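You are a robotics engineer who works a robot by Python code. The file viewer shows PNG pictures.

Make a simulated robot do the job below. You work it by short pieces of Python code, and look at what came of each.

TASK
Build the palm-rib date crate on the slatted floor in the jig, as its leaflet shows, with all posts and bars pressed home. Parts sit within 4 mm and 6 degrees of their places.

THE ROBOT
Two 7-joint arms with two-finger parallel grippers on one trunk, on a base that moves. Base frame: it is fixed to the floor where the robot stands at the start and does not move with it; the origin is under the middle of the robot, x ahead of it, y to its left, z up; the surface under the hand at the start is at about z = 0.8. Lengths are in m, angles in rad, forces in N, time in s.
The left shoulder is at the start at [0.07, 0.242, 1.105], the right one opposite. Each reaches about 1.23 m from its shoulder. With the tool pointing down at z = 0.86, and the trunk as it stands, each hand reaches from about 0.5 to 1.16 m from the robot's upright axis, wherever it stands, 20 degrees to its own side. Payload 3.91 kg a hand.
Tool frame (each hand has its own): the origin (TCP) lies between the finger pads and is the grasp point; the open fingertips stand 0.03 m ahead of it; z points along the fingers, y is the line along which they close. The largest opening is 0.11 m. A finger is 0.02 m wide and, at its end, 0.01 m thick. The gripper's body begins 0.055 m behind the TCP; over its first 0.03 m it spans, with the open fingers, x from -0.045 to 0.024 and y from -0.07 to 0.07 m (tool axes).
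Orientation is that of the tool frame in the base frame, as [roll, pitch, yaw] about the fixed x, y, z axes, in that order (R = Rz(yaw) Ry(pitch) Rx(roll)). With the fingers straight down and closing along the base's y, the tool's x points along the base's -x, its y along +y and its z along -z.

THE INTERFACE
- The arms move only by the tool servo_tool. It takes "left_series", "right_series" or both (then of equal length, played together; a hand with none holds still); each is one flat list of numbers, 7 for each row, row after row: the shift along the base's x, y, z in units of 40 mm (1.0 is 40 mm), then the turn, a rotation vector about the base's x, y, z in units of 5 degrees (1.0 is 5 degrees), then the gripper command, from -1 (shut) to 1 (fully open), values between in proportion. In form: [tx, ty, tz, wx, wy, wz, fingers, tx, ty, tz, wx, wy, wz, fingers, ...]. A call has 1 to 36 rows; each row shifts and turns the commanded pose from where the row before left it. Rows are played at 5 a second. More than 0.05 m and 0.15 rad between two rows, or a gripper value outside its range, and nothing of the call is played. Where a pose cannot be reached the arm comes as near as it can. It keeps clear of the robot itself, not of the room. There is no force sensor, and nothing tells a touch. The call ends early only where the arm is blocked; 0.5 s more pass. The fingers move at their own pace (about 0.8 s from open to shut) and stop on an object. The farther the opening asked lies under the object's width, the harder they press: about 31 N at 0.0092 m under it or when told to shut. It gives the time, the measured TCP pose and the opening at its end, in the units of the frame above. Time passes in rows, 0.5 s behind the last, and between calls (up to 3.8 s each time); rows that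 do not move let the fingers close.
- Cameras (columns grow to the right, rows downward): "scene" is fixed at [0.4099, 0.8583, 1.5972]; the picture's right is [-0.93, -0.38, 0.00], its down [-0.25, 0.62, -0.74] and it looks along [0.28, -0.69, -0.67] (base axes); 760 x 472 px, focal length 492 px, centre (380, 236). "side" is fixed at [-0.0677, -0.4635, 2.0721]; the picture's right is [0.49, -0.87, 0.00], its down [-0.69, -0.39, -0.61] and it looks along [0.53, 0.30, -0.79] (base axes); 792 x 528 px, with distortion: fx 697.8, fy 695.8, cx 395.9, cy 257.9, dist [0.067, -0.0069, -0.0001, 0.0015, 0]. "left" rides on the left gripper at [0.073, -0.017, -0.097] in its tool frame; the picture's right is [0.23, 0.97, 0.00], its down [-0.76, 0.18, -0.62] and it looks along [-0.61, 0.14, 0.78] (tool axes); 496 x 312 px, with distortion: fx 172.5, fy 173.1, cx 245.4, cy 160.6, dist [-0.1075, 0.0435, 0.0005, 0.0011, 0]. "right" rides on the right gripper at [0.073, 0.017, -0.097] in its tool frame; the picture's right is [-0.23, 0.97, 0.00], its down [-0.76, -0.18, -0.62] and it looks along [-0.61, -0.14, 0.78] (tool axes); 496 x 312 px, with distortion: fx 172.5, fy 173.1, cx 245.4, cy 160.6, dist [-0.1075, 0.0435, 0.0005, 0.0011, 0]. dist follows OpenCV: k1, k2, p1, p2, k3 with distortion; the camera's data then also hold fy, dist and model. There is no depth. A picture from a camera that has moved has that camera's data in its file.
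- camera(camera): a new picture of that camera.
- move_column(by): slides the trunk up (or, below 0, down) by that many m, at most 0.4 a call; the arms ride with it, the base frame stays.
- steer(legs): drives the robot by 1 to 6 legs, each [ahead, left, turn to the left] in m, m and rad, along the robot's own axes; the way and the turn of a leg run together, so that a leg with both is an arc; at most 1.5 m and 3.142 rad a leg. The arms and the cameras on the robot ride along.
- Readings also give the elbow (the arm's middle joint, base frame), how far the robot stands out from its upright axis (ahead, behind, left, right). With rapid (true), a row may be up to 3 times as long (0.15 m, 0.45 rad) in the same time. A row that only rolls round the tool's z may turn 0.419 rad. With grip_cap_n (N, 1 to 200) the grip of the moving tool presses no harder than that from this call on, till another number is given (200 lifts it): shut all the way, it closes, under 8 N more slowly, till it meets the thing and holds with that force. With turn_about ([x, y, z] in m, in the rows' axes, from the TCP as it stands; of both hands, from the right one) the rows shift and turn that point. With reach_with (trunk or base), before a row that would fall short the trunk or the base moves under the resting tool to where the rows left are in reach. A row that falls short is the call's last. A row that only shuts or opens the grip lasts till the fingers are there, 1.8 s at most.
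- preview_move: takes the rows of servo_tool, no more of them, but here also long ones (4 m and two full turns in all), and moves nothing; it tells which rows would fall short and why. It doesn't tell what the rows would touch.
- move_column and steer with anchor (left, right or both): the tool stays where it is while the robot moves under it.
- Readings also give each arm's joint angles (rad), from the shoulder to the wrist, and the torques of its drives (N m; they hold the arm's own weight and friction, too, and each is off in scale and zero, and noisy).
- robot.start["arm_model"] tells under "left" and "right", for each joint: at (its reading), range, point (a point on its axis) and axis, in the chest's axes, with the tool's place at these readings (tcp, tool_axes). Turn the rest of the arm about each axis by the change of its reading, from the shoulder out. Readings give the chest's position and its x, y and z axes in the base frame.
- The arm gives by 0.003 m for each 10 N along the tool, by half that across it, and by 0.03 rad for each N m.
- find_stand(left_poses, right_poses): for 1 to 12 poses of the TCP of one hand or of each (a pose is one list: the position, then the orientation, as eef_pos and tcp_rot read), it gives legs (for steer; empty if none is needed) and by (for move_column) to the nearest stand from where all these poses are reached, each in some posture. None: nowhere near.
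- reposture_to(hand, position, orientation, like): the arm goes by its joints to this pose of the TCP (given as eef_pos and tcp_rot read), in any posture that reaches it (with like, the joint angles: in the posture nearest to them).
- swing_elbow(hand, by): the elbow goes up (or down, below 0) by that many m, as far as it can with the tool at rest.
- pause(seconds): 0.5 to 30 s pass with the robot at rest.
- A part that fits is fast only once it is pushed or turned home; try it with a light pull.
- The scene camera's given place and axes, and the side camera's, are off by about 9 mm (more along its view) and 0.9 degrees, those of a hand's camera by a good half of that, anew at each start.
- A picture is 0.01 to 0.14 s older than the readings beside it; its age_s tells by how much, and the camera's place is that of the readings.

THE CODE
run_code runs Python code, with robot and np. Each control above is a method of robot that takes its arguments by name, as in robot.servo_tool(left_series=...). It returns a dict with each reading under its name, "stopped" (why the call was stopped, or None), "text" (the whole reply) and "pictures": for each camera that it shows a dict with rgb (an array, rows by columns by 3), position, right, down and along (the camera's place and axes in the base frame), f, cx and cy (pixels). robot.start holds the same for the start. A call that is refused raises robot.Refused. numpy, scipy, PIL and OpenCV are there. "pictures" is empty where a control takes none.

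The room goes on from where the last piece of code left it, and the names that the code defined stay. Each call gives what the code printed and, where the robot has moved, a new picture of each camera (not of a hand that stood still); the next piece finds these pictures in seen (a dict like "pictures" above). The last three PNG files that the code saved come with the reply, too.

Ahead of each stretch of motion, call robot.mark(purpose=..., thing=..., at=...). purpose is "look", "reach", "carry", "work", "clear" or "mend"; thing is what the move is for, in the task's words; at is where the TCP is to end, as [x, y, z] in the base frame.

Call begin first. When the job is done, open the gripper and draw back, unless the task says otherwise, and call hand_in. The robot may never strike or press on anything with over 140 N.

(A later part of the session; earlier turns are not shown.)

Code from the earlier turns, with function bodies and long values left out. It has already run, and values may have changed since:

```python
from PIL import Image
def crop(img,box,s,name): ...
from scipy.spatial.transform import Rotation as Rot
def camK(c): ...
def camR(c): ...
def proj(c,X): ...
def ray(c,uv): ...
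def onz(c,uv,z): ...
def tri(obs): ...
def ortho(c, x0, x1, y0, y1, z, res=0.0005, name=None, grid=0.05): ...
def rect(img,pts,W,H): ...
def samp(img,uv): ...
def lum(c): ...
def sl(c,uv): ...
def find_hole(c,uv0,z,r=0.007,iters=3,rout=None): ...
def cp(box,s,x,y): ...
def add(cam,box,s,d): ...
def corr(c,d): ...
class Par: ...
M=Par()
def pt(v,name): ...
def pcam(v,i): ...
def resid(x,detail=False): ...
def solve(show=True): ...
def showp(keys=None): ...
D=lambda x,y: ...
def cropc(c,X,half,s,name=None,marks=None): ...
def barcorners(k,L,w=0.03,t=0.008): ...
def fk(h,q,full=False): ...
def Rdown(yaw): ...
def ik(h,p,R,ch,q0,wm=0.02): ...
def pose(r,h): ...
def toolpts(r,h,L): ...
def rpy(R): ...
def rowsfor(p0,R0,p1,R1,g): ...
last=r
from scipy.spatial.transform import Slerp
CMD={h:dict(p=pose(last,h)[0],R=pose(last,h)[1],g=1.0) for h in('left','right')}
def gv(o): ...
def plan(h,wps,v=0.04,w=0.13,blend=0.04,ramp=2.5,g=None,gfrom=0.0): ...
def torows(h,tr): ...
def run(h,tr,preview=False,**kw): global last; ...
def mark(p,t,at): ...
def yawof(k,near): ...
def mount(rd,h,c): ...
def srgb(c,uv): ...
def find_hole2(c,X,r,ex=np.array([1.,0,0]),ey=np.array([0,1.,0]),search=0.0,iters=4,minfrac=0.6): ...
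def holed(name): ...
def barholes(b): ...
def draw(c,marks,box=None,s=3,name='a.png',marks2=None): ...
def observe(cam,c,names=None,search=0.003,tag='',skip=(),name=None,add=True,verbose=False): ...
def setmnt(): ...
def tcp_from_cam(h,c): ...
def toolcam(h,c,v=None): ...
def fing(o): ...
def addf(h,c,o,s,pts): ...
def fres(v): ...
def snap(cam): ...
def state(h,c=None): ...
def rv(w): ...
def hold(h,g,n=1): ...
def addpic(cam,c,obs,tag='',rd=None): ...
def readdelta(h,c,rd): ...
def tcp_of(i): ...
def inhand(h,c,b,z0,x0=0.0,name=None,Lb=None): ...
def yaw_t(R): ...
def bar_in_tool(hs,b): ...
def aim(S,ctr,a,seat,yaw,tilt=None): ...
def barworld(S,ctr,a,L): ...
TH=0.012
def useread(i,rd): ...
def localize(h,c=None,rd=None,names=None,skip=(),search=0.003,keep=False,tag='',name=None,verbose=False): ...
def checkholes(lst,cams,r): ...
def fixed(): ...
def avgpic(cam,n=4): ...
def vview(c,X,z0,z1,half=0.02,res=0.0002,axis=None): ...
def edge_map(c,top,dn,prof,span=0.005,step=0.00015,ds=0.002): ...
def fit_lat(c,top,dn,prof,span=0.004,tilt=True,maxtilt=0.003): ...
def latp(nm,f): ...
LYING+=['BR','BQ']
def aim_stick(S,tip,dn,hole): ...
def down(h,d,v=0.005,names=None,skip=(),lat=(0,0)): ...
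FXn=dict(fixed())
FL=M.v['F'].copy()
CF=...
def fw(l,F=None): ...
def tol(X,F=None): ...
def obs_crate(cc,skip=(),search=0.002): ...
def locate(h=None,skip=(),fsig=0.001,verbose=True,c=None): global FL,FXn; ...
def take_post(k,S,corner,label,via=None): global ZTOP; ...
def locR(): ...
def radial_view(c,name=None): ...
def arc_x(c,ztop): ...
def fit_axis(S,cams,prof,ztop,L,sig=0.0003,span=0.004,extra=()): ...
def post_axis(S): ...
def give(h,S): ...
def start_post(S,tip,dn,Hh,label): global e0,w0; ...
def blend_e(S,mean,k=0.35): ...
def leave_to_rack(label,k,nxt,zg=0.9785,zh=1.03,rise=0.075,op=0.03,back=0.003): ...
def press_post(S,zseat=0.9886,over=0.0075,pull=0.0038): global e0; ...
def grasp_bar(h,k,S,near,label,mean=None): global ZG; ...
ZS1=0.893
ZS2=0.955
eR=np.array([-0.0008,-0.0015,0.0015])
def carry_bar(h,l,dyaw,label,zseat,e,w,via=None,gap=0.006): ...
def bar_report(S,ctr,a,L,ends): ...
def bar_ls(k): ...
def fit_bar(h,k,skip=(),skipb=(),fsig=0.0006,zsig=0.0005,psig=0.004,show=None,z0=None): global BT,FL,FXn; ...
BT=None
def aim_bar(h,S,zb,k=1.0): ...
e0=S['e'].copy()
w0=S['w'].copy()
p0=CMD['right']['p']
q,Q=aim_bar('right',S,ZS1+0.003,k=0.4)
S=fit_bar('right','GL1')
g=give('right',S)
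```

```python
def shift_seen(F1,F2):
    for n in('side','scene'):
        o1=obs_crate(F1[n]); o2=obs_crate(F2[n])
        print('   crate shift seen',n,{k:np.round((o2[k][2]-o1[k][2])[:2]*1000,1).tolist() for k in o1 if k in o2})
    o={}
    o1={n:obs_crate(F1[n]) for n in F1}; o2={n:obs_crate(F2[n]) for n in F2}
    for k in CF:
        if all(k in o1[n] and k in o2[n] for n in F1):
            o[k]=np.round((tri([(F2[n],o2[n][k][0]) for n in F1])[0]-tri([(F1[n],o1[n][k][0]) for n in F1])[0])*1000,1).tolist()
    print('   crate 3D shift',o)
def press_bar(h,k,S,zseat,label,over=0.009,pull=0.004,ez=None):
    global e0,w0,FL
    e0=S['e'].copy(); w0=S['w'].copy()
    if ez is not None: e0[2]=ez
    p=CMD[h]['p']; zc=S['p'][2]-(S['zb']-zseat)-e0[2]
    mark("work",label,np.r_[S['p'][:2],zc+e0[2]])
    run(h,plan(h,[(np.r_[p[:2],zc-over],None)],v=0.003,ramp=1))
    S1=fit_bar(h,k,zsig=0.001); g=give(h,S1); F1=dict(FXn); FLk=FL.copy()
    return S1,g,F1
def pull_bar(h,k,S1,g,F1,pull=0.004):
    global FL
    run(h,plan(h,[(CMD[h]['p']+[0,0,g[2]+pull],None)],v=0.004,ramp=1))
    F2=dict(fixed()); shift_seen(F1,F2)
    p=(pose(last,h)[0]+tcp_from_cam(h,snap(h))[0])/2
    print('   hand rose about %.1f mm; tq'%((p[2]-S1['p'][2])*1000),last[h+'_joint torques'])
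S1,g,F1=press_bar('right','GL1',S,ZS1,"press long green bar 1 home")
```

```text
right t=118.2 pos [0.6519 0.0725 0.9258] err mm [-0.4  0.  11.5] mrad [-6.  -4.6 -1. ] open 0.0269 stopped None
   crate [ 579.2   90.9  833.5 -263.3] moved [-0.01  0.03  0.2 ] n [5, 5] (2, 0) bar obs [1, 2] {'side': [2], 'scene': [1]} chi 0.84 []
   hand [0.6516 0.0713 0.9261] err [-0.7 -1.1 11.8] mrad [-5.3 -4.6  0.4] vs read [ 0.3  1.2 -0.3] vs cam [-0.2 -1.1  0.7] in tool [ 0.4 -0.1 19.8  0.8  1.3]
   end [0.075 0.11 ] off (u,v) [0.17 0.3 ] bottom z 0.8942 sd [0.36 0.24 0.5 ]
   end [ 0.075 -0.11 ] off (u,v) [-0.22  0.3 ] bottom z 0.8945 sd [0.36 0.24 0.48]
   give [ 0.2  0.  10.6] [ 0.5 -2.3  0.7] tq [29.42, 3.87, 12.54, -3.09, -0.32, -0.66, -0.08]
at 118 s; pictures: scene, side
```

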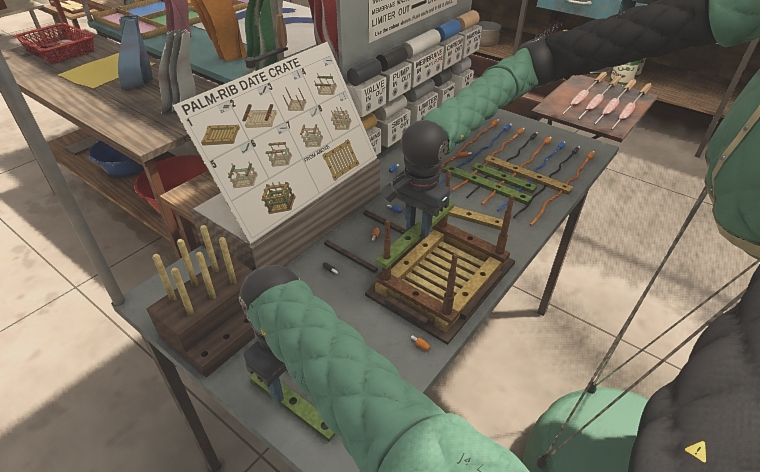

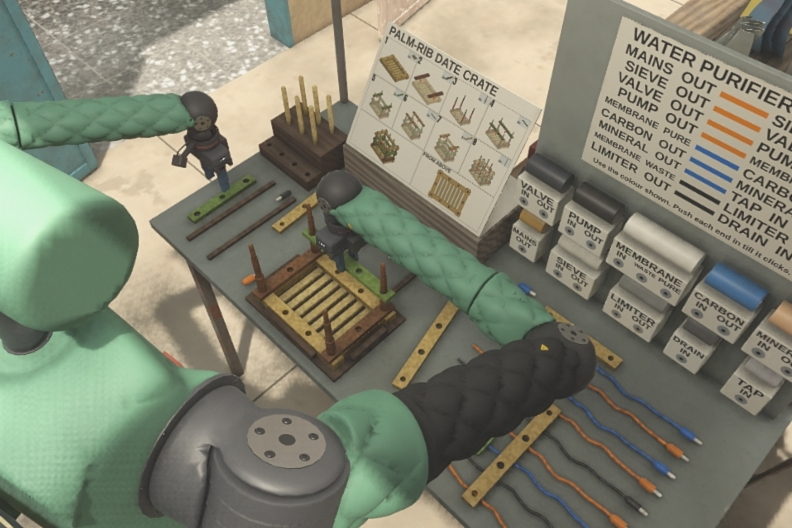

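```python
pull_bar('right','GL1',S1,g,F1,pull=0.004)
```

```text
right t=119.5 pos [0.6515 0.0698 0.9308] err mm [-0.8 -2.7  1.9] mrad [-6.  -4.6 -3. ] open 0.0269 stopped None
   crate shift seen side {'F1n': [-0.0, -0.1], 'F2n': [0.0, -0.0], 'F1f': [0.0, -0.1], 'BR1': [-0.1, -0.1], 'BQ1': [-0.1, -0.1]}
   crate shift seen scene {'F1n': [0.1, 0.0], 'F2n': [0.1, 0.0], 'F1f': [0.2, -0.1], 'F2f': [0.0, -0.2], 'BR1': [-0.2, 0.0]}
   crate 3D shift {'F1n': [0.1, -0.1, -0.1], 'F2n': [0.1, -0.0, -0.1], 'F1f': [0.1, -0.1, -0.0], 'BR1': [-0.1, -0.1, -0.1]}
   hand rose about 4.5 mm; tq [43.19, 3.31, 22.54, 3.19, -0.11, -0.24, 0.13]
at 120 s; pictures: scene, right, side
```

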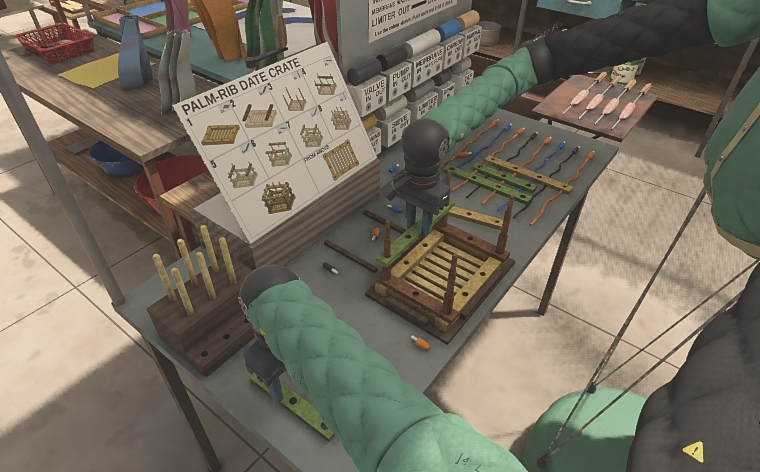

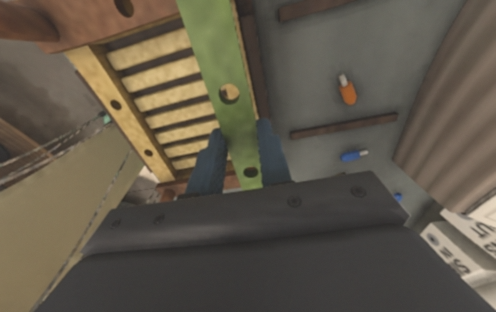

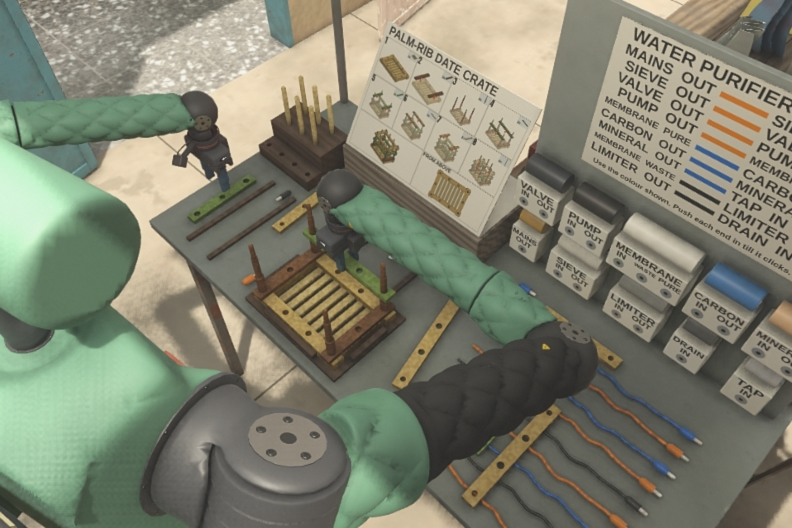

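```python
ZS1=0.8943
p=CMD['right']['p'].copy(); zn=S1['p'][2]-0.0012
run('right',plan('right',[(p+[0,0,0.012],None)],v=0.008,ramp=1))
run('right',plan('right',[(np.r_[p[:2],zn+0.001],None,0.008),(np.r_[p[:2],zn-0.017],None,0.004)],ramp=1,blend=0.001))
S1=fit_bar('right','GL1',zsig=0.002); g=give('right',S1); F1=dict(FXn)
pull_bar('right','GL1',S1,g,F1,pull=0.003)
```

```text
right t=120.4 pos [0.6507 0.0723 0.9428] err mm [-1.6 -0.2  1.9] mrad [-7.  -4.3 -3. ] open 0.0269 stopped None
right t=122.5 pos [0.6512 0.0723 0.9207] err mm [-1.1 -0.2 12.8] mrad [-2.4 -6.6 -0.1] open 0.0269 stopped None
   crate [ 579.2   90.8  833.5 -264.4] moved [-0.04 -0.16 -1.13] n [5, 5] (2, 0) bar obs [1, 2] {'side': [2], 'scene': [1]} chi 0.76 []
   hand [0.6511 0.0715 0.921 ] err [-1.2 -1.  13.1] mrad [-2.4 -6.   2.1] vs read [ 0.1  0.8 -0.3] vs cam [0.6 0.5 1.5] in tool [ 0.1 -0.1 14.6  1.8  3.4]
   end [0.075 0.11 ] off (u,v) [-0.6   0.36] bottom z 0.8944 sd [0.34 0.24 0.53]
   end [ 0.075 -0.11 ] off (u,v) [-0.59  0.36] bottom z 0.8945 sd [0.32 0.24 0.46]
   give [-0.4  0.2 11.9] [ 3.4 -3.6  2.4] tq [27.63, 5.02, 9.58, -4.06, -0.54, -0.96, 0.07]
right t=124.1 pos [0.651  0.071  0.9251] err mm [-1.3 -1.5  2.3] mrad [-4.5 -2.9  2. ] open 0.0269 stopped None
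   crate shift seen side {'F1n': [0.0, -0.0], 'F2n': [-0.0, -0.0], 'F1f': [0.1, 0.1], 'BR1': [-0.0, -0.1], 'BQ1': [-0.0, -0.1]}
   crate shift seen scene {'F1n': [0.1, 0.0], 'F2n': [0.0, 0.0], 'F1f': [0.3, 0.0], 'F2f': [-0.0, -0.0], 'BR1': [0.0, -0.0]}
   crate 3D shift {'F1n': [0.1, -0.0, -0.1], 'F2n': [0.0, 0.0, -0.0], 'F1f': [0.2, 0.1, 0.0], 'BR1': [0.0, -0.1, -0.0]}
   hand rose about 3.8 mm; tq [43.87, 1.62, 23.52, 2.05, 0.03, -0.45, -0.01]
at 124 s; pictures: scene, right, side
```

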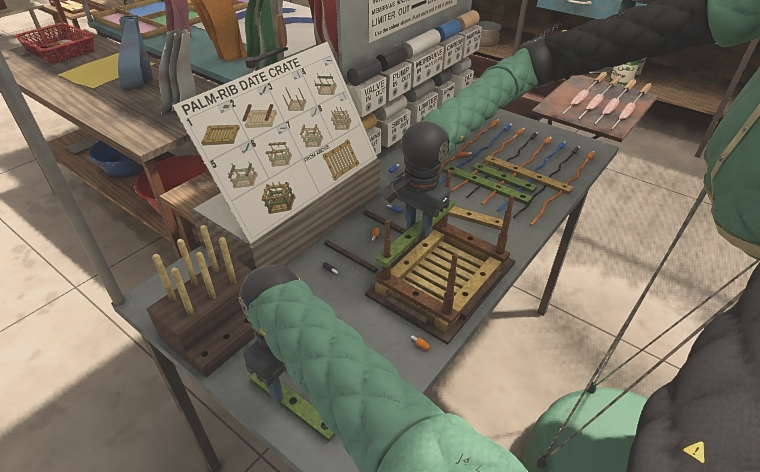

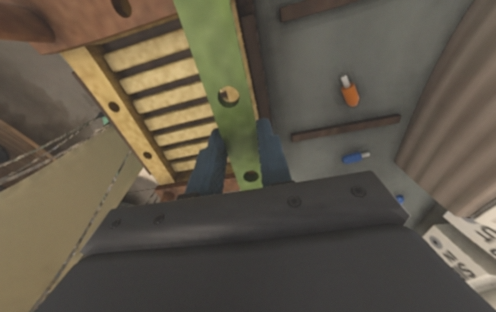

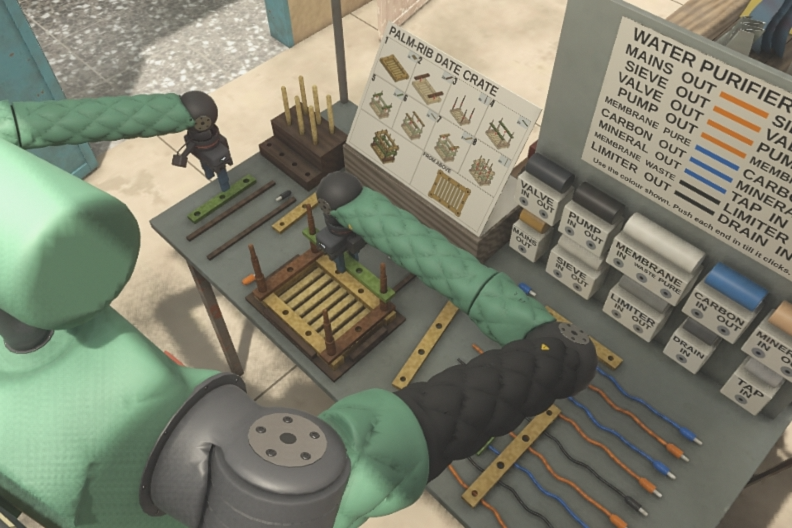

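```python
FXa={n:corr(avgpic(n,5),M.v[n]) for n in('side','scene')}
def ring_z(cc,X,zc,r0,r1):
    a0=np.arctan2(cc['position'][1]-X[1],cc['position'][0]-X[0]); an=a0+np.linspace(-1.1,1.1,21); D=np.stack([np.cos(an),np.sin(an),0*an],1)
    zs=np.arange(zc-0.008,zc+0.008,0.0002)
    v=np.array([srgb(cc,proj(cc,np.array([X[0],X[1],z])+D*(r0+r1)/2)).sum(1).mean() for z in zs])
    v=v-np.linspace(v[:8].mean(),v[-8:].mean(),len(v))
    return zs[v.argmax()],v.max()
for l in((-.075,-.11),(-.075,.11)):
    X=fw([*l,0])
    for n,cc in FXa.items(): print(l,n,'lower',np.round(ring_z(cc,X,0.894,0.007,0.010),4),'upper',np.round(ring_z(cc,X,0.956,0.005,0.007),4))
Image.fromarray(np.hstack([vview(FXa['scene'],fw([*l,0]),0.83,1.01,res=0.00016) for l in((-.075,-.11),(-.075,.11),(.075,.11),(.075,-.11))])).save('a.png')
a=rect(FXa['scene']['rgb'],[(165+38/5,35+350/5),(165+810/5,35+32/5),(165+1040/5,35+560/5),(165+425/5,35+1045/5)],1400,1050)
Image.fromarray(a).save('b.png')
```

```text
(-0.075, -0.11) side lower [0.8948 0.1791] upper [0.9582 0.1008]
(-0.075, -0.11) scene lower [0.902  0.0268] upper [0.9568 0.0591]
(-0.075, 0.11) side lower [0.8948 0.137 ] upper [0.9572 0.0743]
(-0.075, 0.11) scene lower [0.8934 0.0843] upper [0.9578 0.0464]
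at 124 s; pictures: a.png, b.png
```

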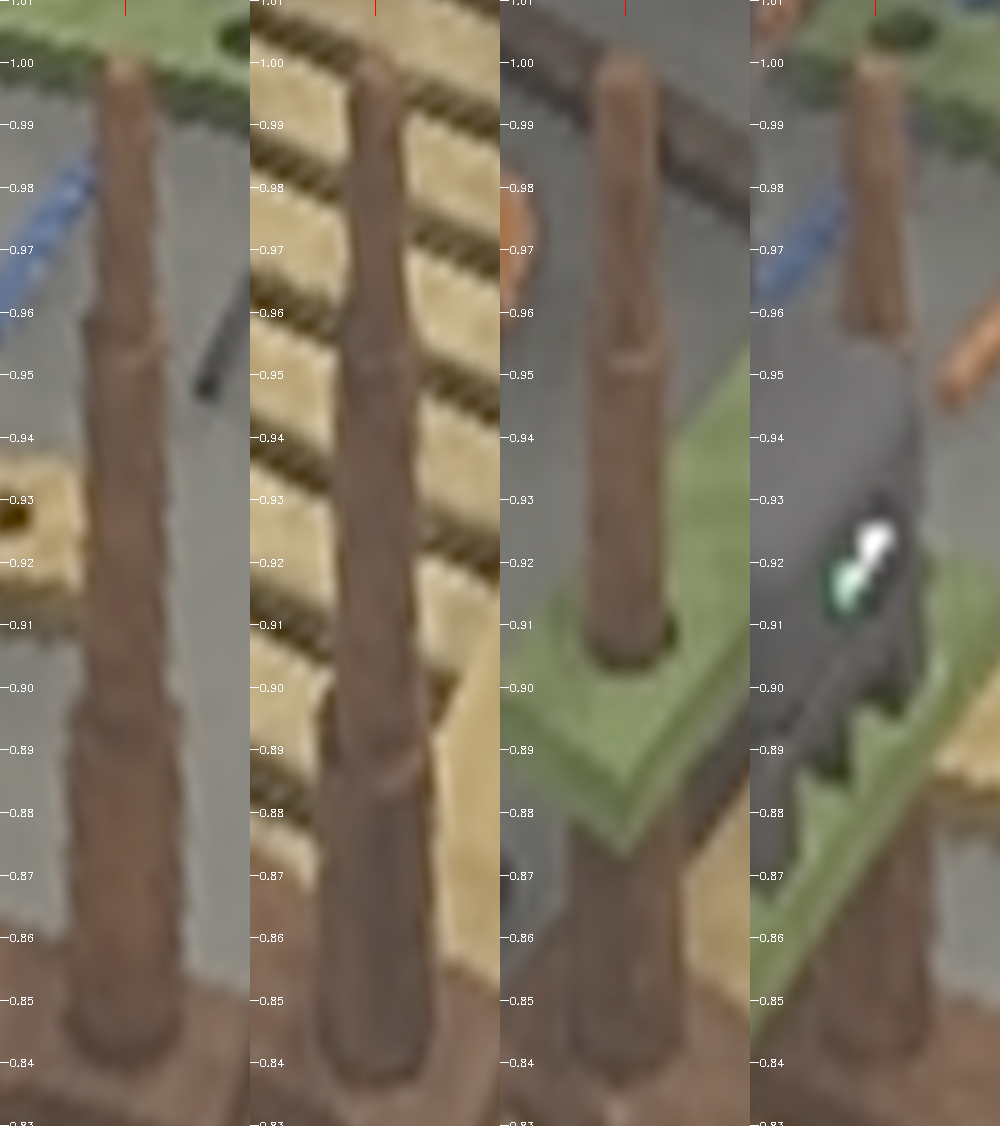

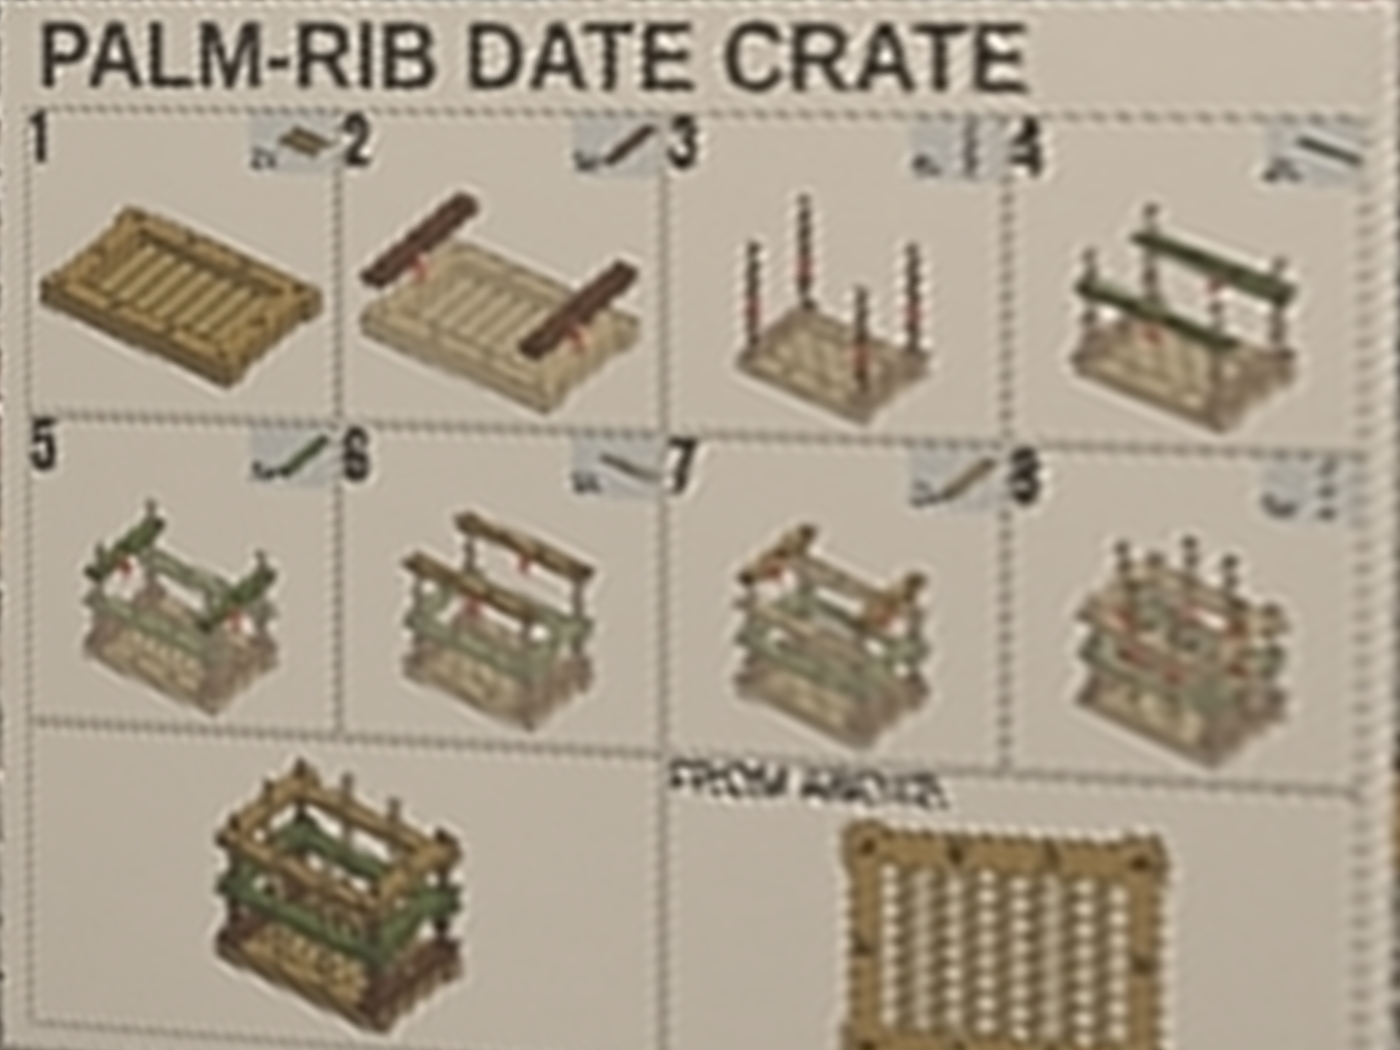

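```python
ZS1=0.8945; ZS2=0.9575
def leave_bar(h,label,k,near,nxt,back=0.0,zh=0.89,e=None,via=None):
    p0=CMD[h]['p']+[0,0,-back]; e=eR if e is None else e
    mark("clear",label,np.r_[p0[:2],1.05])
    run(h,([(p0,CMD[h]['R'],-1.0)]*2 if back else [])+[(p0,CMD[h]['R'],gv(0.048))])
    b=M.v[k]; mark("reach",nxt,(b[0],b[1],b[2]+0.021))
    Rt=Rdown(yawof(k,near)); Rm=Slerp([0,1],Rot.from_matrix([CMD[h]['R'],Rt]))
    d=np.r_[b[:2]-p0[:2],0]; L=np.linalg.norm(d); d/=L
    wp=[(np.r_[p0[:2],1.06],None,0.03)]+(via or [(np.r_[b[:2]-d[:2]*min(0.08,L*0.3),1.04],Rm(0.7).as_matrix())])+[(np.r_[b[:2],zh+0.035],Rt),(np.r_[b[:2],zh]-e,None,0.025)]
    tr=plan(h,wp,blend=0.035)
    assert run(h,tr,preview=True)
    run(h,tr)
    return localize(h)
S=leave_bar('right',"long green bar 1",'GL2',-15,"long green bar 2",back=0.0042)
CF['Gf1']=(np.array([.075,-.037,ZS1+TH-FL[2]]),0.0139,0.0005); CF['Gf2']=(np.array([.075,.037,ZS1+TH-FL[2]]),0.0139,0.0005)
locate()
```

```text
right t=125.0 pos [0.6497 0.0715 0.9213] err mm [-2.6 -1.   2.7] mrad [-4.5 -2.9  2. ] open 0.048 stopped None
21 rows: every row is in reach
right t=130.4 pos [ 0.5783 -0.3008  0.8902] err mm [-1.  -0.9  1.7] mrad [-0.1 -7.2 -2. ] open 0.048 stopped None
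   loc 11 pts rms 0.12 [ 0.5773 -0.3015  0.8895] err [-2.1 -1.6  1. ] mrad [-0.1 -5.1 -0.7] vs read [1.  0.7 0.7] vs cam [ 2.1 -0.9  1.6]
   crate [ 579.2   90.7  833.5 -264.2] moved [ 0.02 -0.04  0.16] n [8, 8]  chi 0.81
      side {'F1n': [0.2, 0.1], 'F2n': [0.1, -0.0], 'F1f': [0.1, 0.1], 'F2f': [0.1, -0.0], 'BR1': [0.1, 0.4], 'BQ1': [0.1, -0.6], 'Gf1': [-0.4, -0.3], 'Gf2': [-0.3, -0.2]}
      scene {'F1n': [-0.0, -0.1], 'F2n': [-0.1, 0.1], 'F1f': [-0.0, 0.0], 'F2f': [-0.2, 0.2], 'BR1': [-0.0, 0.7], 'BQ1': [0.1, -0.6], 'Gf1': [-0.6, -0.1], 'Gf2': [-0.6, -0.1]}
at 130 s; pictures: scene, right, side
```

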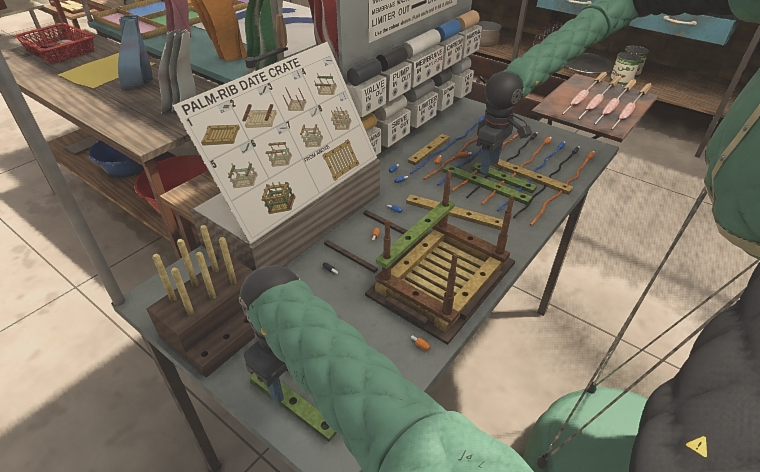

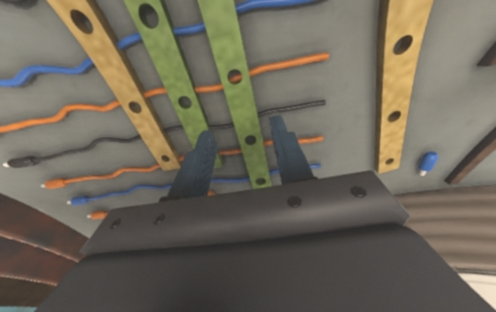

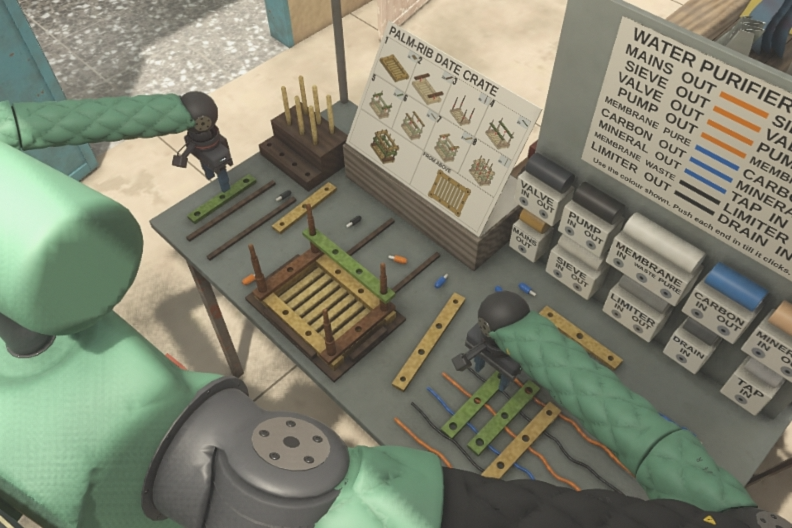

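```python
def grasp_bar(h,k,S,near,mean=None):
    global ZG,BT
    b=M.v[k]; tgt=np.array([b[0],b[1],b[2]+0.0215])
    if mean is not None: S=blend_e(S,mean,0.5)
    run(h,plan(h,[(tgt-S['e'],rv(-S['w']*.7)@Rdown(yawof(k,near)))],v=0.022,g=gv(0.048)))
    S=localize(h); print('   to target',np.round((S['p']-tgt)*1000,1))
    ZG=S['p'][2]-b[2]; BT=None
    assert np.abs(S['p']-tgt).max()<0.003
    run(h,hold(h,-1.0)); LYING.remove(k)
    assert 0.026<last[h+'_opening']<0.029
    return S
Sg=grasp_bar('right','GL2',S,-15,mean=(-0.0008,-0.0015))
wR=np.array([-0.004,-0.002,0.002])
carry_bar('right',(-.075,0),-90,"long green bar 2 onto the near posts",ZS1,eR,wR)
S=fit_bar('right','GL2')
```

```text
right t=132.1 pos [ 0.5792 -0.3003  0.8338] err mm [-0.8 -0.5  1.8] mrad [ 1.  -5.9 -3.5] open 0.048 stopped None
   loc 7 pts rms 0.09 [ 0.5782 -0.302   0.8337] err [-1.8 -2.2  1.7] mrad [ 0.5 -5.1 -2.2] vs read [1.  1.7 0.1] vs cam [ 0.7  0.7 -0.3]
   to target [-0.4 -0.6  0.8]
right t=132.9 pos [ 0.5794 -0.2999  0.8343] err mm [-0.6 -0.1  2.3] mrad [-0.9 -4.4 -3.5] open 0.0265 stopped None
22 rows: every row is in reach
right t=138.4 pos [0.5075 0.1104 1.0402] err mm [-0.1 -1.4  0.9] mrad [-1.3 -3.4  1.4] open 0.0265 stopped None
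   crate [ 579.2   90.7  833.5 -264.5] moved [-0.02 -0.   -0.21] n [7, 7] (5, 1) bar obs [1, 2] {'side': [2], 'scene': [0, 1]} chi 0.74 []
   hand [0.5072 0.1103 1.0405] err [-0.4 -1.5  1.2] mrad [-4.1 -1.8  2.2] vs read [ 0.3  0.1 -0.3] vs cam [-1.4 -1.  -0.2] in tool [ 0.1 -0.1 21.9 -1.   2.9]
   end [-0.075  0.11 ] off (u,v) [0.11 0.14] bottom z 1.0062 sd [0.22 0.22 0.3 ]
   end [-0.075 -0.11 ] off (u,v) [0.41 0.14] bottom z 1.0069 sd [0.29 0.22 0.42]
at 138 s; pictures: scene, right, side
```

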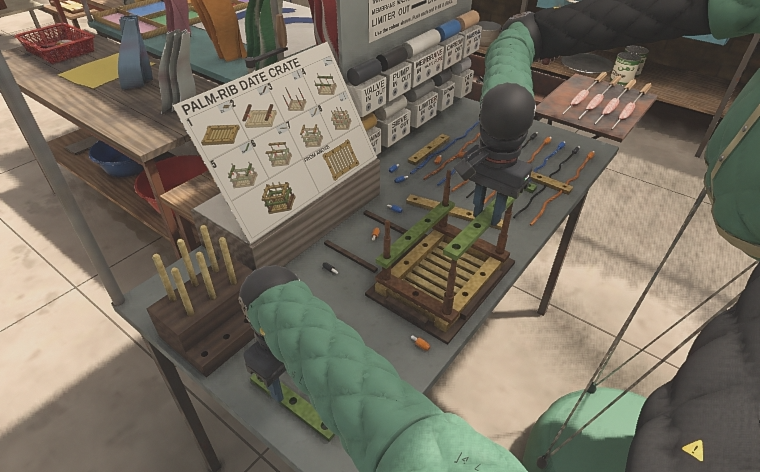

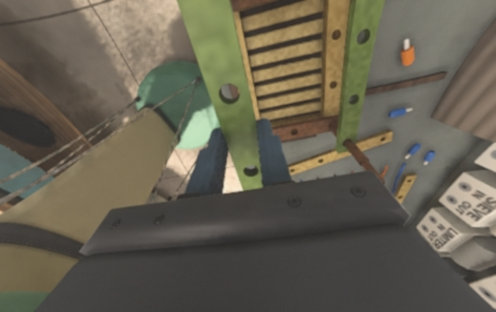

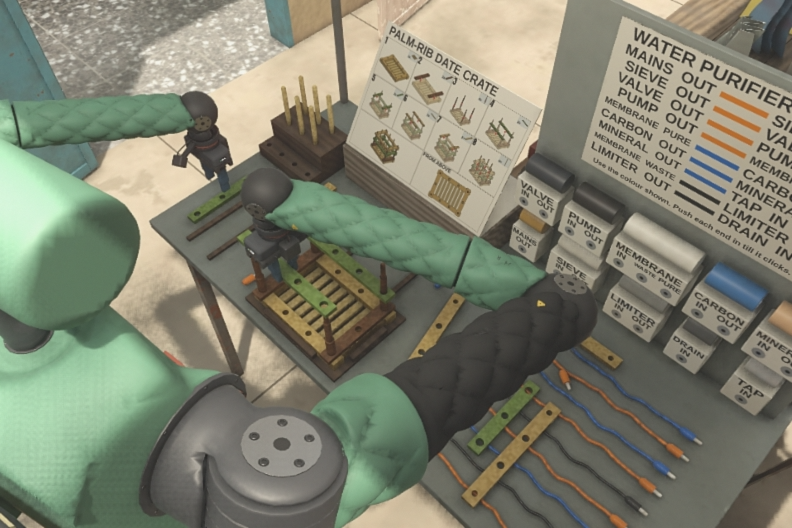

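```python
def thread_green(h,k,S):
    global e0,w0
    q,Q=aim_bar(h,S,ZS2+0.003,k=0.8); p0=CMD[h]['p']
    run(h,plan(h,[(np.r_[q[:2],p0[2]-0.004],Q,0.005),(q,None,0.012)],blend=0.002,ramp=1.5))
    S=fit_bar(h,k); e0=S['e'].copy(); w0=S['w'].copy()
    q,Q=aim_bar(h,S,ZS2-0.007,k=0.6); p0=CMD[h]['p']
    run(h,plan(h,[(np.r_[q[:2],p0[2]-0.0012],Q,0.002),(q,None,0.003)],blend=0.0005,ramp=1))
    S=fit_bar(h,k); g=give(h,S)
    ok=max(S['A'][2],S['B'][2])-TH<ZS2-0.0035 and abs(S['A'][2]-S['B'][2])<0.003
    print('   passed' if ok else '   CAUGHT')
    return S,ok
def seat_bar(h,k,S,zseat,label,over=0.006):
    q,Q=aim_bar(h,S,zseat,k=0.4); q=q+[0,0,S['e'][2]-e0[2]]
    mark("work",label,q+e0)
    run(h,plan(h,[(q+[0,0,0.002],Q,0.012),(q-[0,0,over],None,0.003)],ramp=1.5,blend=0.001))
    S=fit_bar(h,k,zsig=0.001); g=give(h,S)
    return S,g,dict(FXn)
S,ok=thread_green('right','GL2',S)
if ok: S1,g,F1=seat_bar('right','GL2',S,ZS1,"press long green bar 2 home",over=0.007)
```

```text
move [ -0.24  -0.09 -46.06] turn mrad [ 2.3 -0.8 -1.1]
right t=139.9 pos [0.5064 0.1115 0.993 ] err mm [-1.  -0.2 -0.2] mrad [-5.5 -2.   2.5] open 0.0265 stopped None
   crate [ 579.2   90.8  833.5 -264.1] moved [0.03 0.04 0.38] n [5, 6] (5, 1) bar obs [1, 2] {'side': [], 'scene': [1]} chi 0.60 []
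   hand [0.5062 0.1106 0.9959] err [-1.1 -1.2  2.7] mrad [-6.8 -0.5  3.4] vs read [ 0.2  0.9 -2.9] vs cam [-0.9 -1.1 -1.6] in tool [ 0.2 -0.1 21.7  0.5  1.4]
   end [-0.075  0.11 ] off (u,v) [-0.72  0.2 ] bottom z 0.9619 sd [0.3  0.3  0.51]
   end [-0.075 -0.11 ] off (u,v) [-0.8  0.2] bottom z 0.9624 sd [0.33 0.3  0.56]
   move [  0.4   -0.25 -11.62] turn mrad [ 1.1 -0.6  0.2]
right t=141.7 pos [0.508  0.11   0.9814] err mm [ 0.2 -1.5 -0.2] mrad [-6.6 -1.4  2.3] open 0.0265 stopped None
   crate [ 579.2   90.8  833.5 -264.2] moved [ 0.04 -0.02 -0.16] n [5, 6] (4, 1) bar obs [1, 2] {'side': [2], 'scene': []} chi 0.66 []
   hand [0.5074 0.1094 0.983 ] err [-0.4 -2.1  1.4] mrad [-8.3  0.4  2.8] vs read [ 0.6  0.6 -1.6] vs cam [-0.2 -0.1  0.6] in tool [-0.1 -0.1 22.   0.1  2.4]
   end [-0.075  0.11 ] off (u,v) [ 0.62 -0.89] bottom z 0.9486 sd [0.39 0.24 0.71]
   end [-0.075 -0.11 ] off (u,v) [ 0.58 -0.89] bottom z 0.9494 sd [0.29 0.24 0.45]
   give [ 0.8 -1.  -1.2] [-1.5  0.9 -0.5] tq [38.4, 1.07, 23.67, 1.08, -0.14, -0.49, -0.14]
   passed
   move [ -0.14   0.4  -54.52] turn mrad [ 1.3 -0.6  0.1]
right t=143.6 pos [0.5082 0.1108 0.9286] err mm [ 0.6 -1.1  9.8] mrad [-7.9 -0.8  2.3] open 0.0265 stopped None
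   crate [ 579.1   90.8  833.5 -263.9] moved [-0.14  0.04  0.29] n [1, 7] (4, 2) bar obs [1, 2] {'side': [], 'scene': []} chi 0.87 []
   hand [0.5072 0.1102 0.9284] err [-0.4 -1.7  9.6] mrad [-10.2   1.    3.6] vs read [1.  0.6 0.2] vs cam [ 0.9 -0.6 -0.3] in tool [ 0.2 -0.1 21.4  0.6  1. ]
   end [-0.075  0.11 ] off (u,v) [0.42 0.11] bottom z 0.8947 sd [0.42 0.36 0.9 ]
   end [-0.075 -0.11 ] off (u,v) [0.41 0.11] bottom z 0.8953 sd [0.39 0.36 0.67]
   give [ 0.7 -0.6  6.9] [-3.4  1.5  0.3] tq [30.53, 4.22, 14.29, -3.91, -0.89, -0.73, -0.24]
at 144 s; pictures: scene, right, side
```

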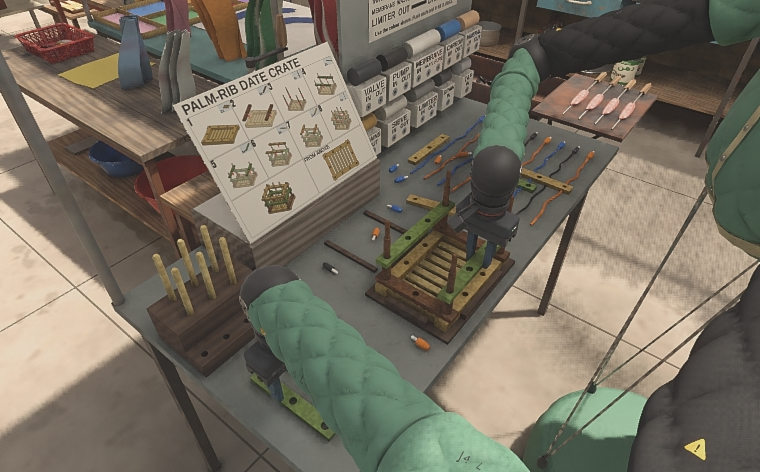

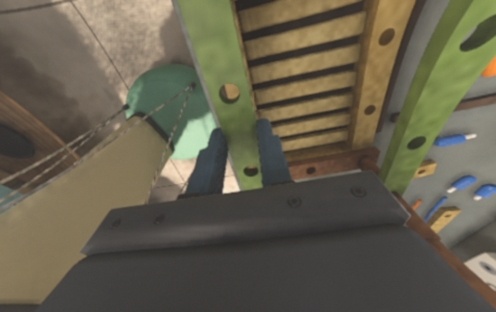

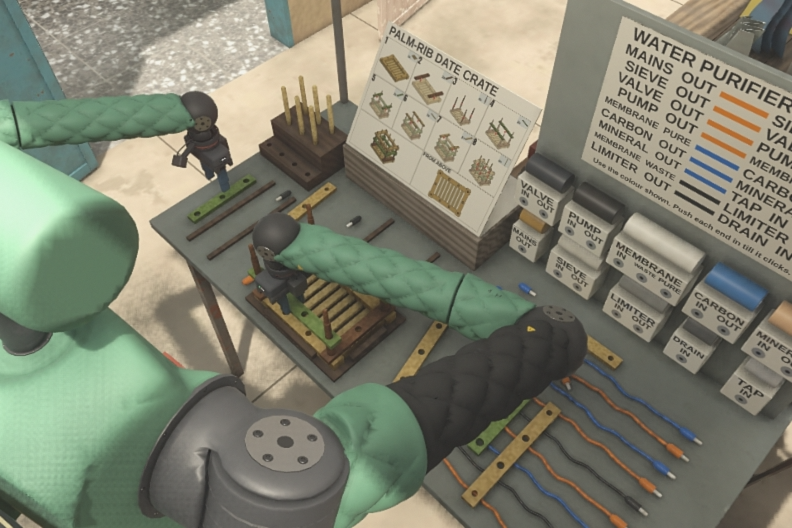

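```python
g=g.copy(); g[2]=S1['e'][2]-0.0015
pull_bar('right','GL2',S1,g,F1,pull=0.003)
S2=fit_bar('right','GL2',fsig=0.001)
```

```text
right t=144.8 pos [0.5074 0.1103 0.9312] err mm [-0.2 -1.6  1.3] mrad [-6.  -1.3  2.2] open 0.0265 stopped None
   crate shift seen side {'BR1': [0.2, 0.1]}
   crate shift seen scene {'F1n': [0.1, -0.1], 'F2n': [0.0, -0.1], 'F1f': [-0.2, -0.0], 'F2f': [0.3, -0.0], 'Gf1': [0.2, -0.1], 'Gf2': [0.1, -0.0]}
   crate 3D shift {}
   hand rose about 3.1 mm; tq [39.24, 0.68, 22.74, 3.61, -0.05, -0.37, -0.11]
   crate [ 579.2   90.8  833.5 -264.1] moved [ 0.13 -0.01 -0.15] n [1, 6] (4, 2) bar obs [1, 2] {'side': [2], 'scene': [1]} chi 0.77 []
   hand [0.5075 0.1102 0.9312] err [-0.2 -1.7  1.3] mrad [-9.   1.1  2.9] vs read [-0.1  0.1  0. ] vs cam [-0.1 -0.1  0.7] in tool [ 0.1 -0.  21.6  0.   1.9]
   end [-0.075  0.11 ] off (u,v) [0.59 0.13] bottom z 0.8972 sd [0.33 0.22 0.49]
   end [-0.075 -0.11 ] off (u,v) [0.57 0.13] bottom z 0.8978 sd [0.32 0.22 0.47]
at 145 s; pictures: scene, right, side
```

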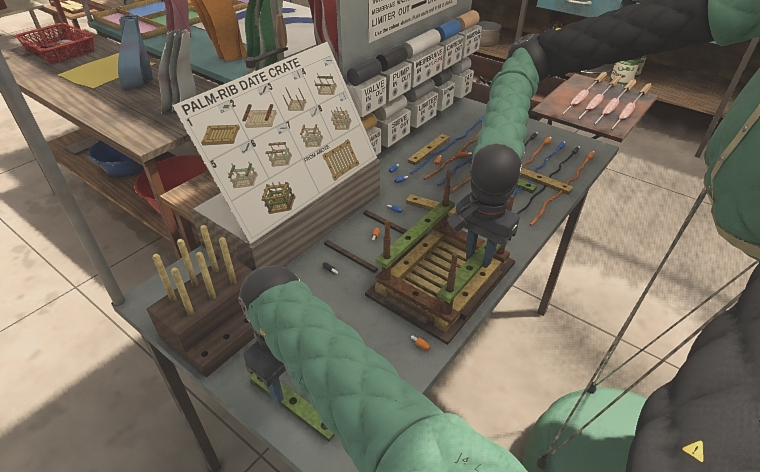

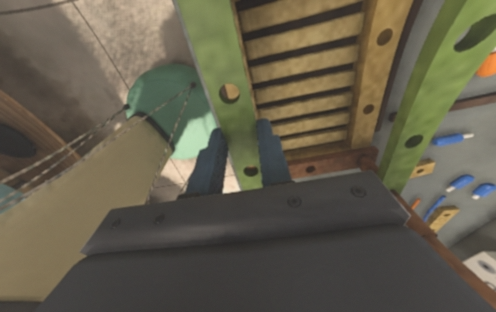

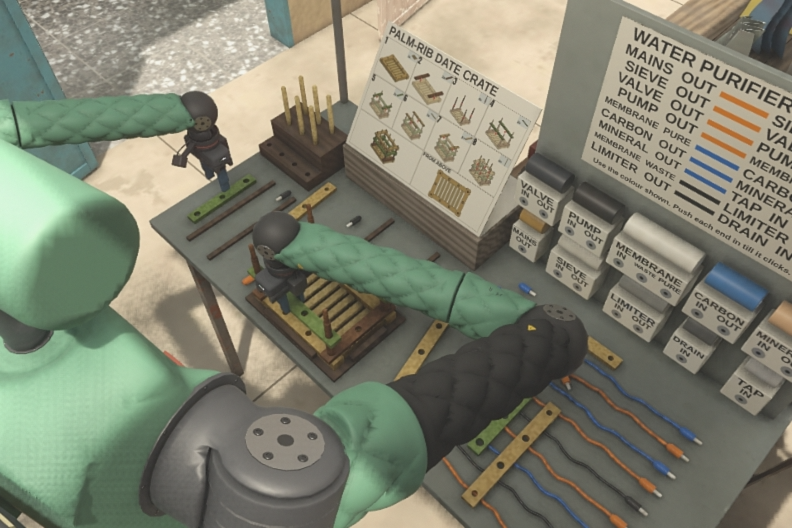

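```python
def leave_bar(h,label,k,near,nxt,back=0.0,zh=0.89,e=None,via=None,lat=(0,0)):
    p0=CMD[h]['p']+[lat[0],lat[1],-back]; e=eR if e is None else e
    mark("clear",label,np.r_[p0[:2],1.05])
    run(h,([(p0,CMD[h]['R'],-1.0)]*2 if back else [])+[(p0,CMD[h]['R'],gv(0.048))])
    b=M.v[k]; mark("reach",nxt,(b[0],b[1],b[2]+0.021))
    Rt=Rdown(yawof(k,near)); Rm=Slerp([0,1],Rot.from_matrix([CMD[h]['R'],Rt]))
    d=np.r_[b[:2]-p0[:2],0]; L=np.linalg.norm(d); d/=L
    wp=[(np.r_[p0[:2],1.06],None,0.03)]+(via or [(np.r_[b[:2]-d[:2]*min(0.08,L*0.3),1.04],Rm(0.7).as_matrix())])+[(np.r_[b[:2],zh+0.035],Rt),(np.r_[b[:2],zh]-e,None,0.025)]
    tr=plan(h,wp,blend=0.035)
    assert run(h,tr,preview=True)
    run(h,tr)
    return localize(h)
S=leave_bar('right',"long green bar 2",'GS2',-15,"short green bar (right)",back=0.0033,lat=(-0.0005,0))
CF['Gn1']=(np.array([-.075,-.037,ZS1+TH-FL[2]]),0.0139,0.0005); CF['Gn2']=(np.array([-.075,.037,ZS1+TH-FL[2]]),0.0139,0.0005)
locate()
Sg=grasp_bar('right','GS2',S,-15,mean=(-0.0012,-0.0017))
carry_bar('right',(0,-.11),0,"short green bar (right) onto the right posts",ZS1+TH,np.array([-0.0004,-0.0014,0.0015]),np.array([0.002,-0.003,-0.002]))
S=fit_bar('right','GS2')
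```

```text
right t=145.9 pos [0.5065 0.1102 0.9276] err mm [-0.6 -1.7  1. ] mrad [-8.   2.6 -7.7] open 0.0479 stopped None
22 rows: every row is in reach
right t=151.2 pos [ 0.541  -0.3522  0.8918] err mm [-0.2 -1.6  3.3] mrad [ 1.8  0.6 -5.4] open 0.0479 stopped None
   loc 8 pts rms 0.09 [ 0.5406 -0.3533  0.8919] err [-0.6 -2.7  3.4] mrad [-0.1  0.5 -3.6] vs read [ 0.4  1.1 -0.1] vs cam [ 0.4  0.4 -0.9]
   crate [ 579.2   90.7  833.5 -264. ] moved [ 0.01 -0.1   0.14] n [7, 10]  chi 0.97
      side {'F1f': [0.2, 0.2], 'F2f': [0.1, -0.0], 'BR1': [0.1, 0.6], 'BQ1': [0.3, -0.5], 'Gf1': [-0.4, -0.3], 'Gf2': [-0.1, -0.2], 'Gn2': [0.5, -0.5]}
      scene {'F1n': [0.1, 0.1], 'F2n': [-0.1, 0.1], 'F1f': [-0.3, -0.1], 'F2f': [-0.1, 0.2], 'BR1': [0.1, 0.8], 'BQ1': [0.1, -0.5], 'Gf1': [-0.5, -0.2], 'Gf2': [-0.6, 0.0], 'Gn1': [-0.2, -0.6], 'Gn2': [0.4, -0.6]}
right t=152.7 pos [ 0.5396 -0.3517  0.8315] err mm [-1.6 -1.9  1.9] mrad [ 1.8  0.9 -7.9] open 0.0479 stopped None
   loc 5 pts rms 0.09 [ 0.5397 -0.3523  0.8325] err [-1.6 -2.4  2.9] mrad [ 1.   1.1 -6.2] vs read [-0.1  0.6 -1. ] vs cam [-0.1  0.5 -1.6]
   to target [-0.7 -0.2 -0.5]
right t=153.3 pos [ 0.5395 -0.352   0.8317] err mm [-1.7 -2.2  2.1] mrad [ 2.7 -3.5 -5.9] open 0.0273 stopped None
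18 rows: every row is in reach
right t=157.9 pos [ 0.5502 -0.0162  1.0402] err mm [-0.7 -2.1  2.2] mrad [ 1.2 -3.8 -0.6] open 0.0272 stopped None
   crate [ 579.3   90.6  833.5 -264.6] moved [ 0.03 -0.07 -0.65] n [3, 10] (5, 5) bar obs [0, 1] {'side': [], 'scene': [0, 2]} chi 1.00 []
   hand [ 0.5506 -0.015   1.0392] err [-0.4 -0.9  1.3] mrad [ 3.5 -3.5  1.9] vs read [-0.4 -1.2  1. ] vs cam [-0.6 -1.   0.1] in tool [-0.9  0.  20.1 -0.3 -1.2]
   end [-0.075 -0.11 ] off (u,v) [0.85 0.22] bottom z 1.0073 sd [0.25 0.28 0.28]
   end [ 0.075 -0.11 ] off (u,v) [0.85 0.94] bottom z 1.0071 sd [0.25 0.25 0.29]
at 158 s; pictures: scene, right, side
```

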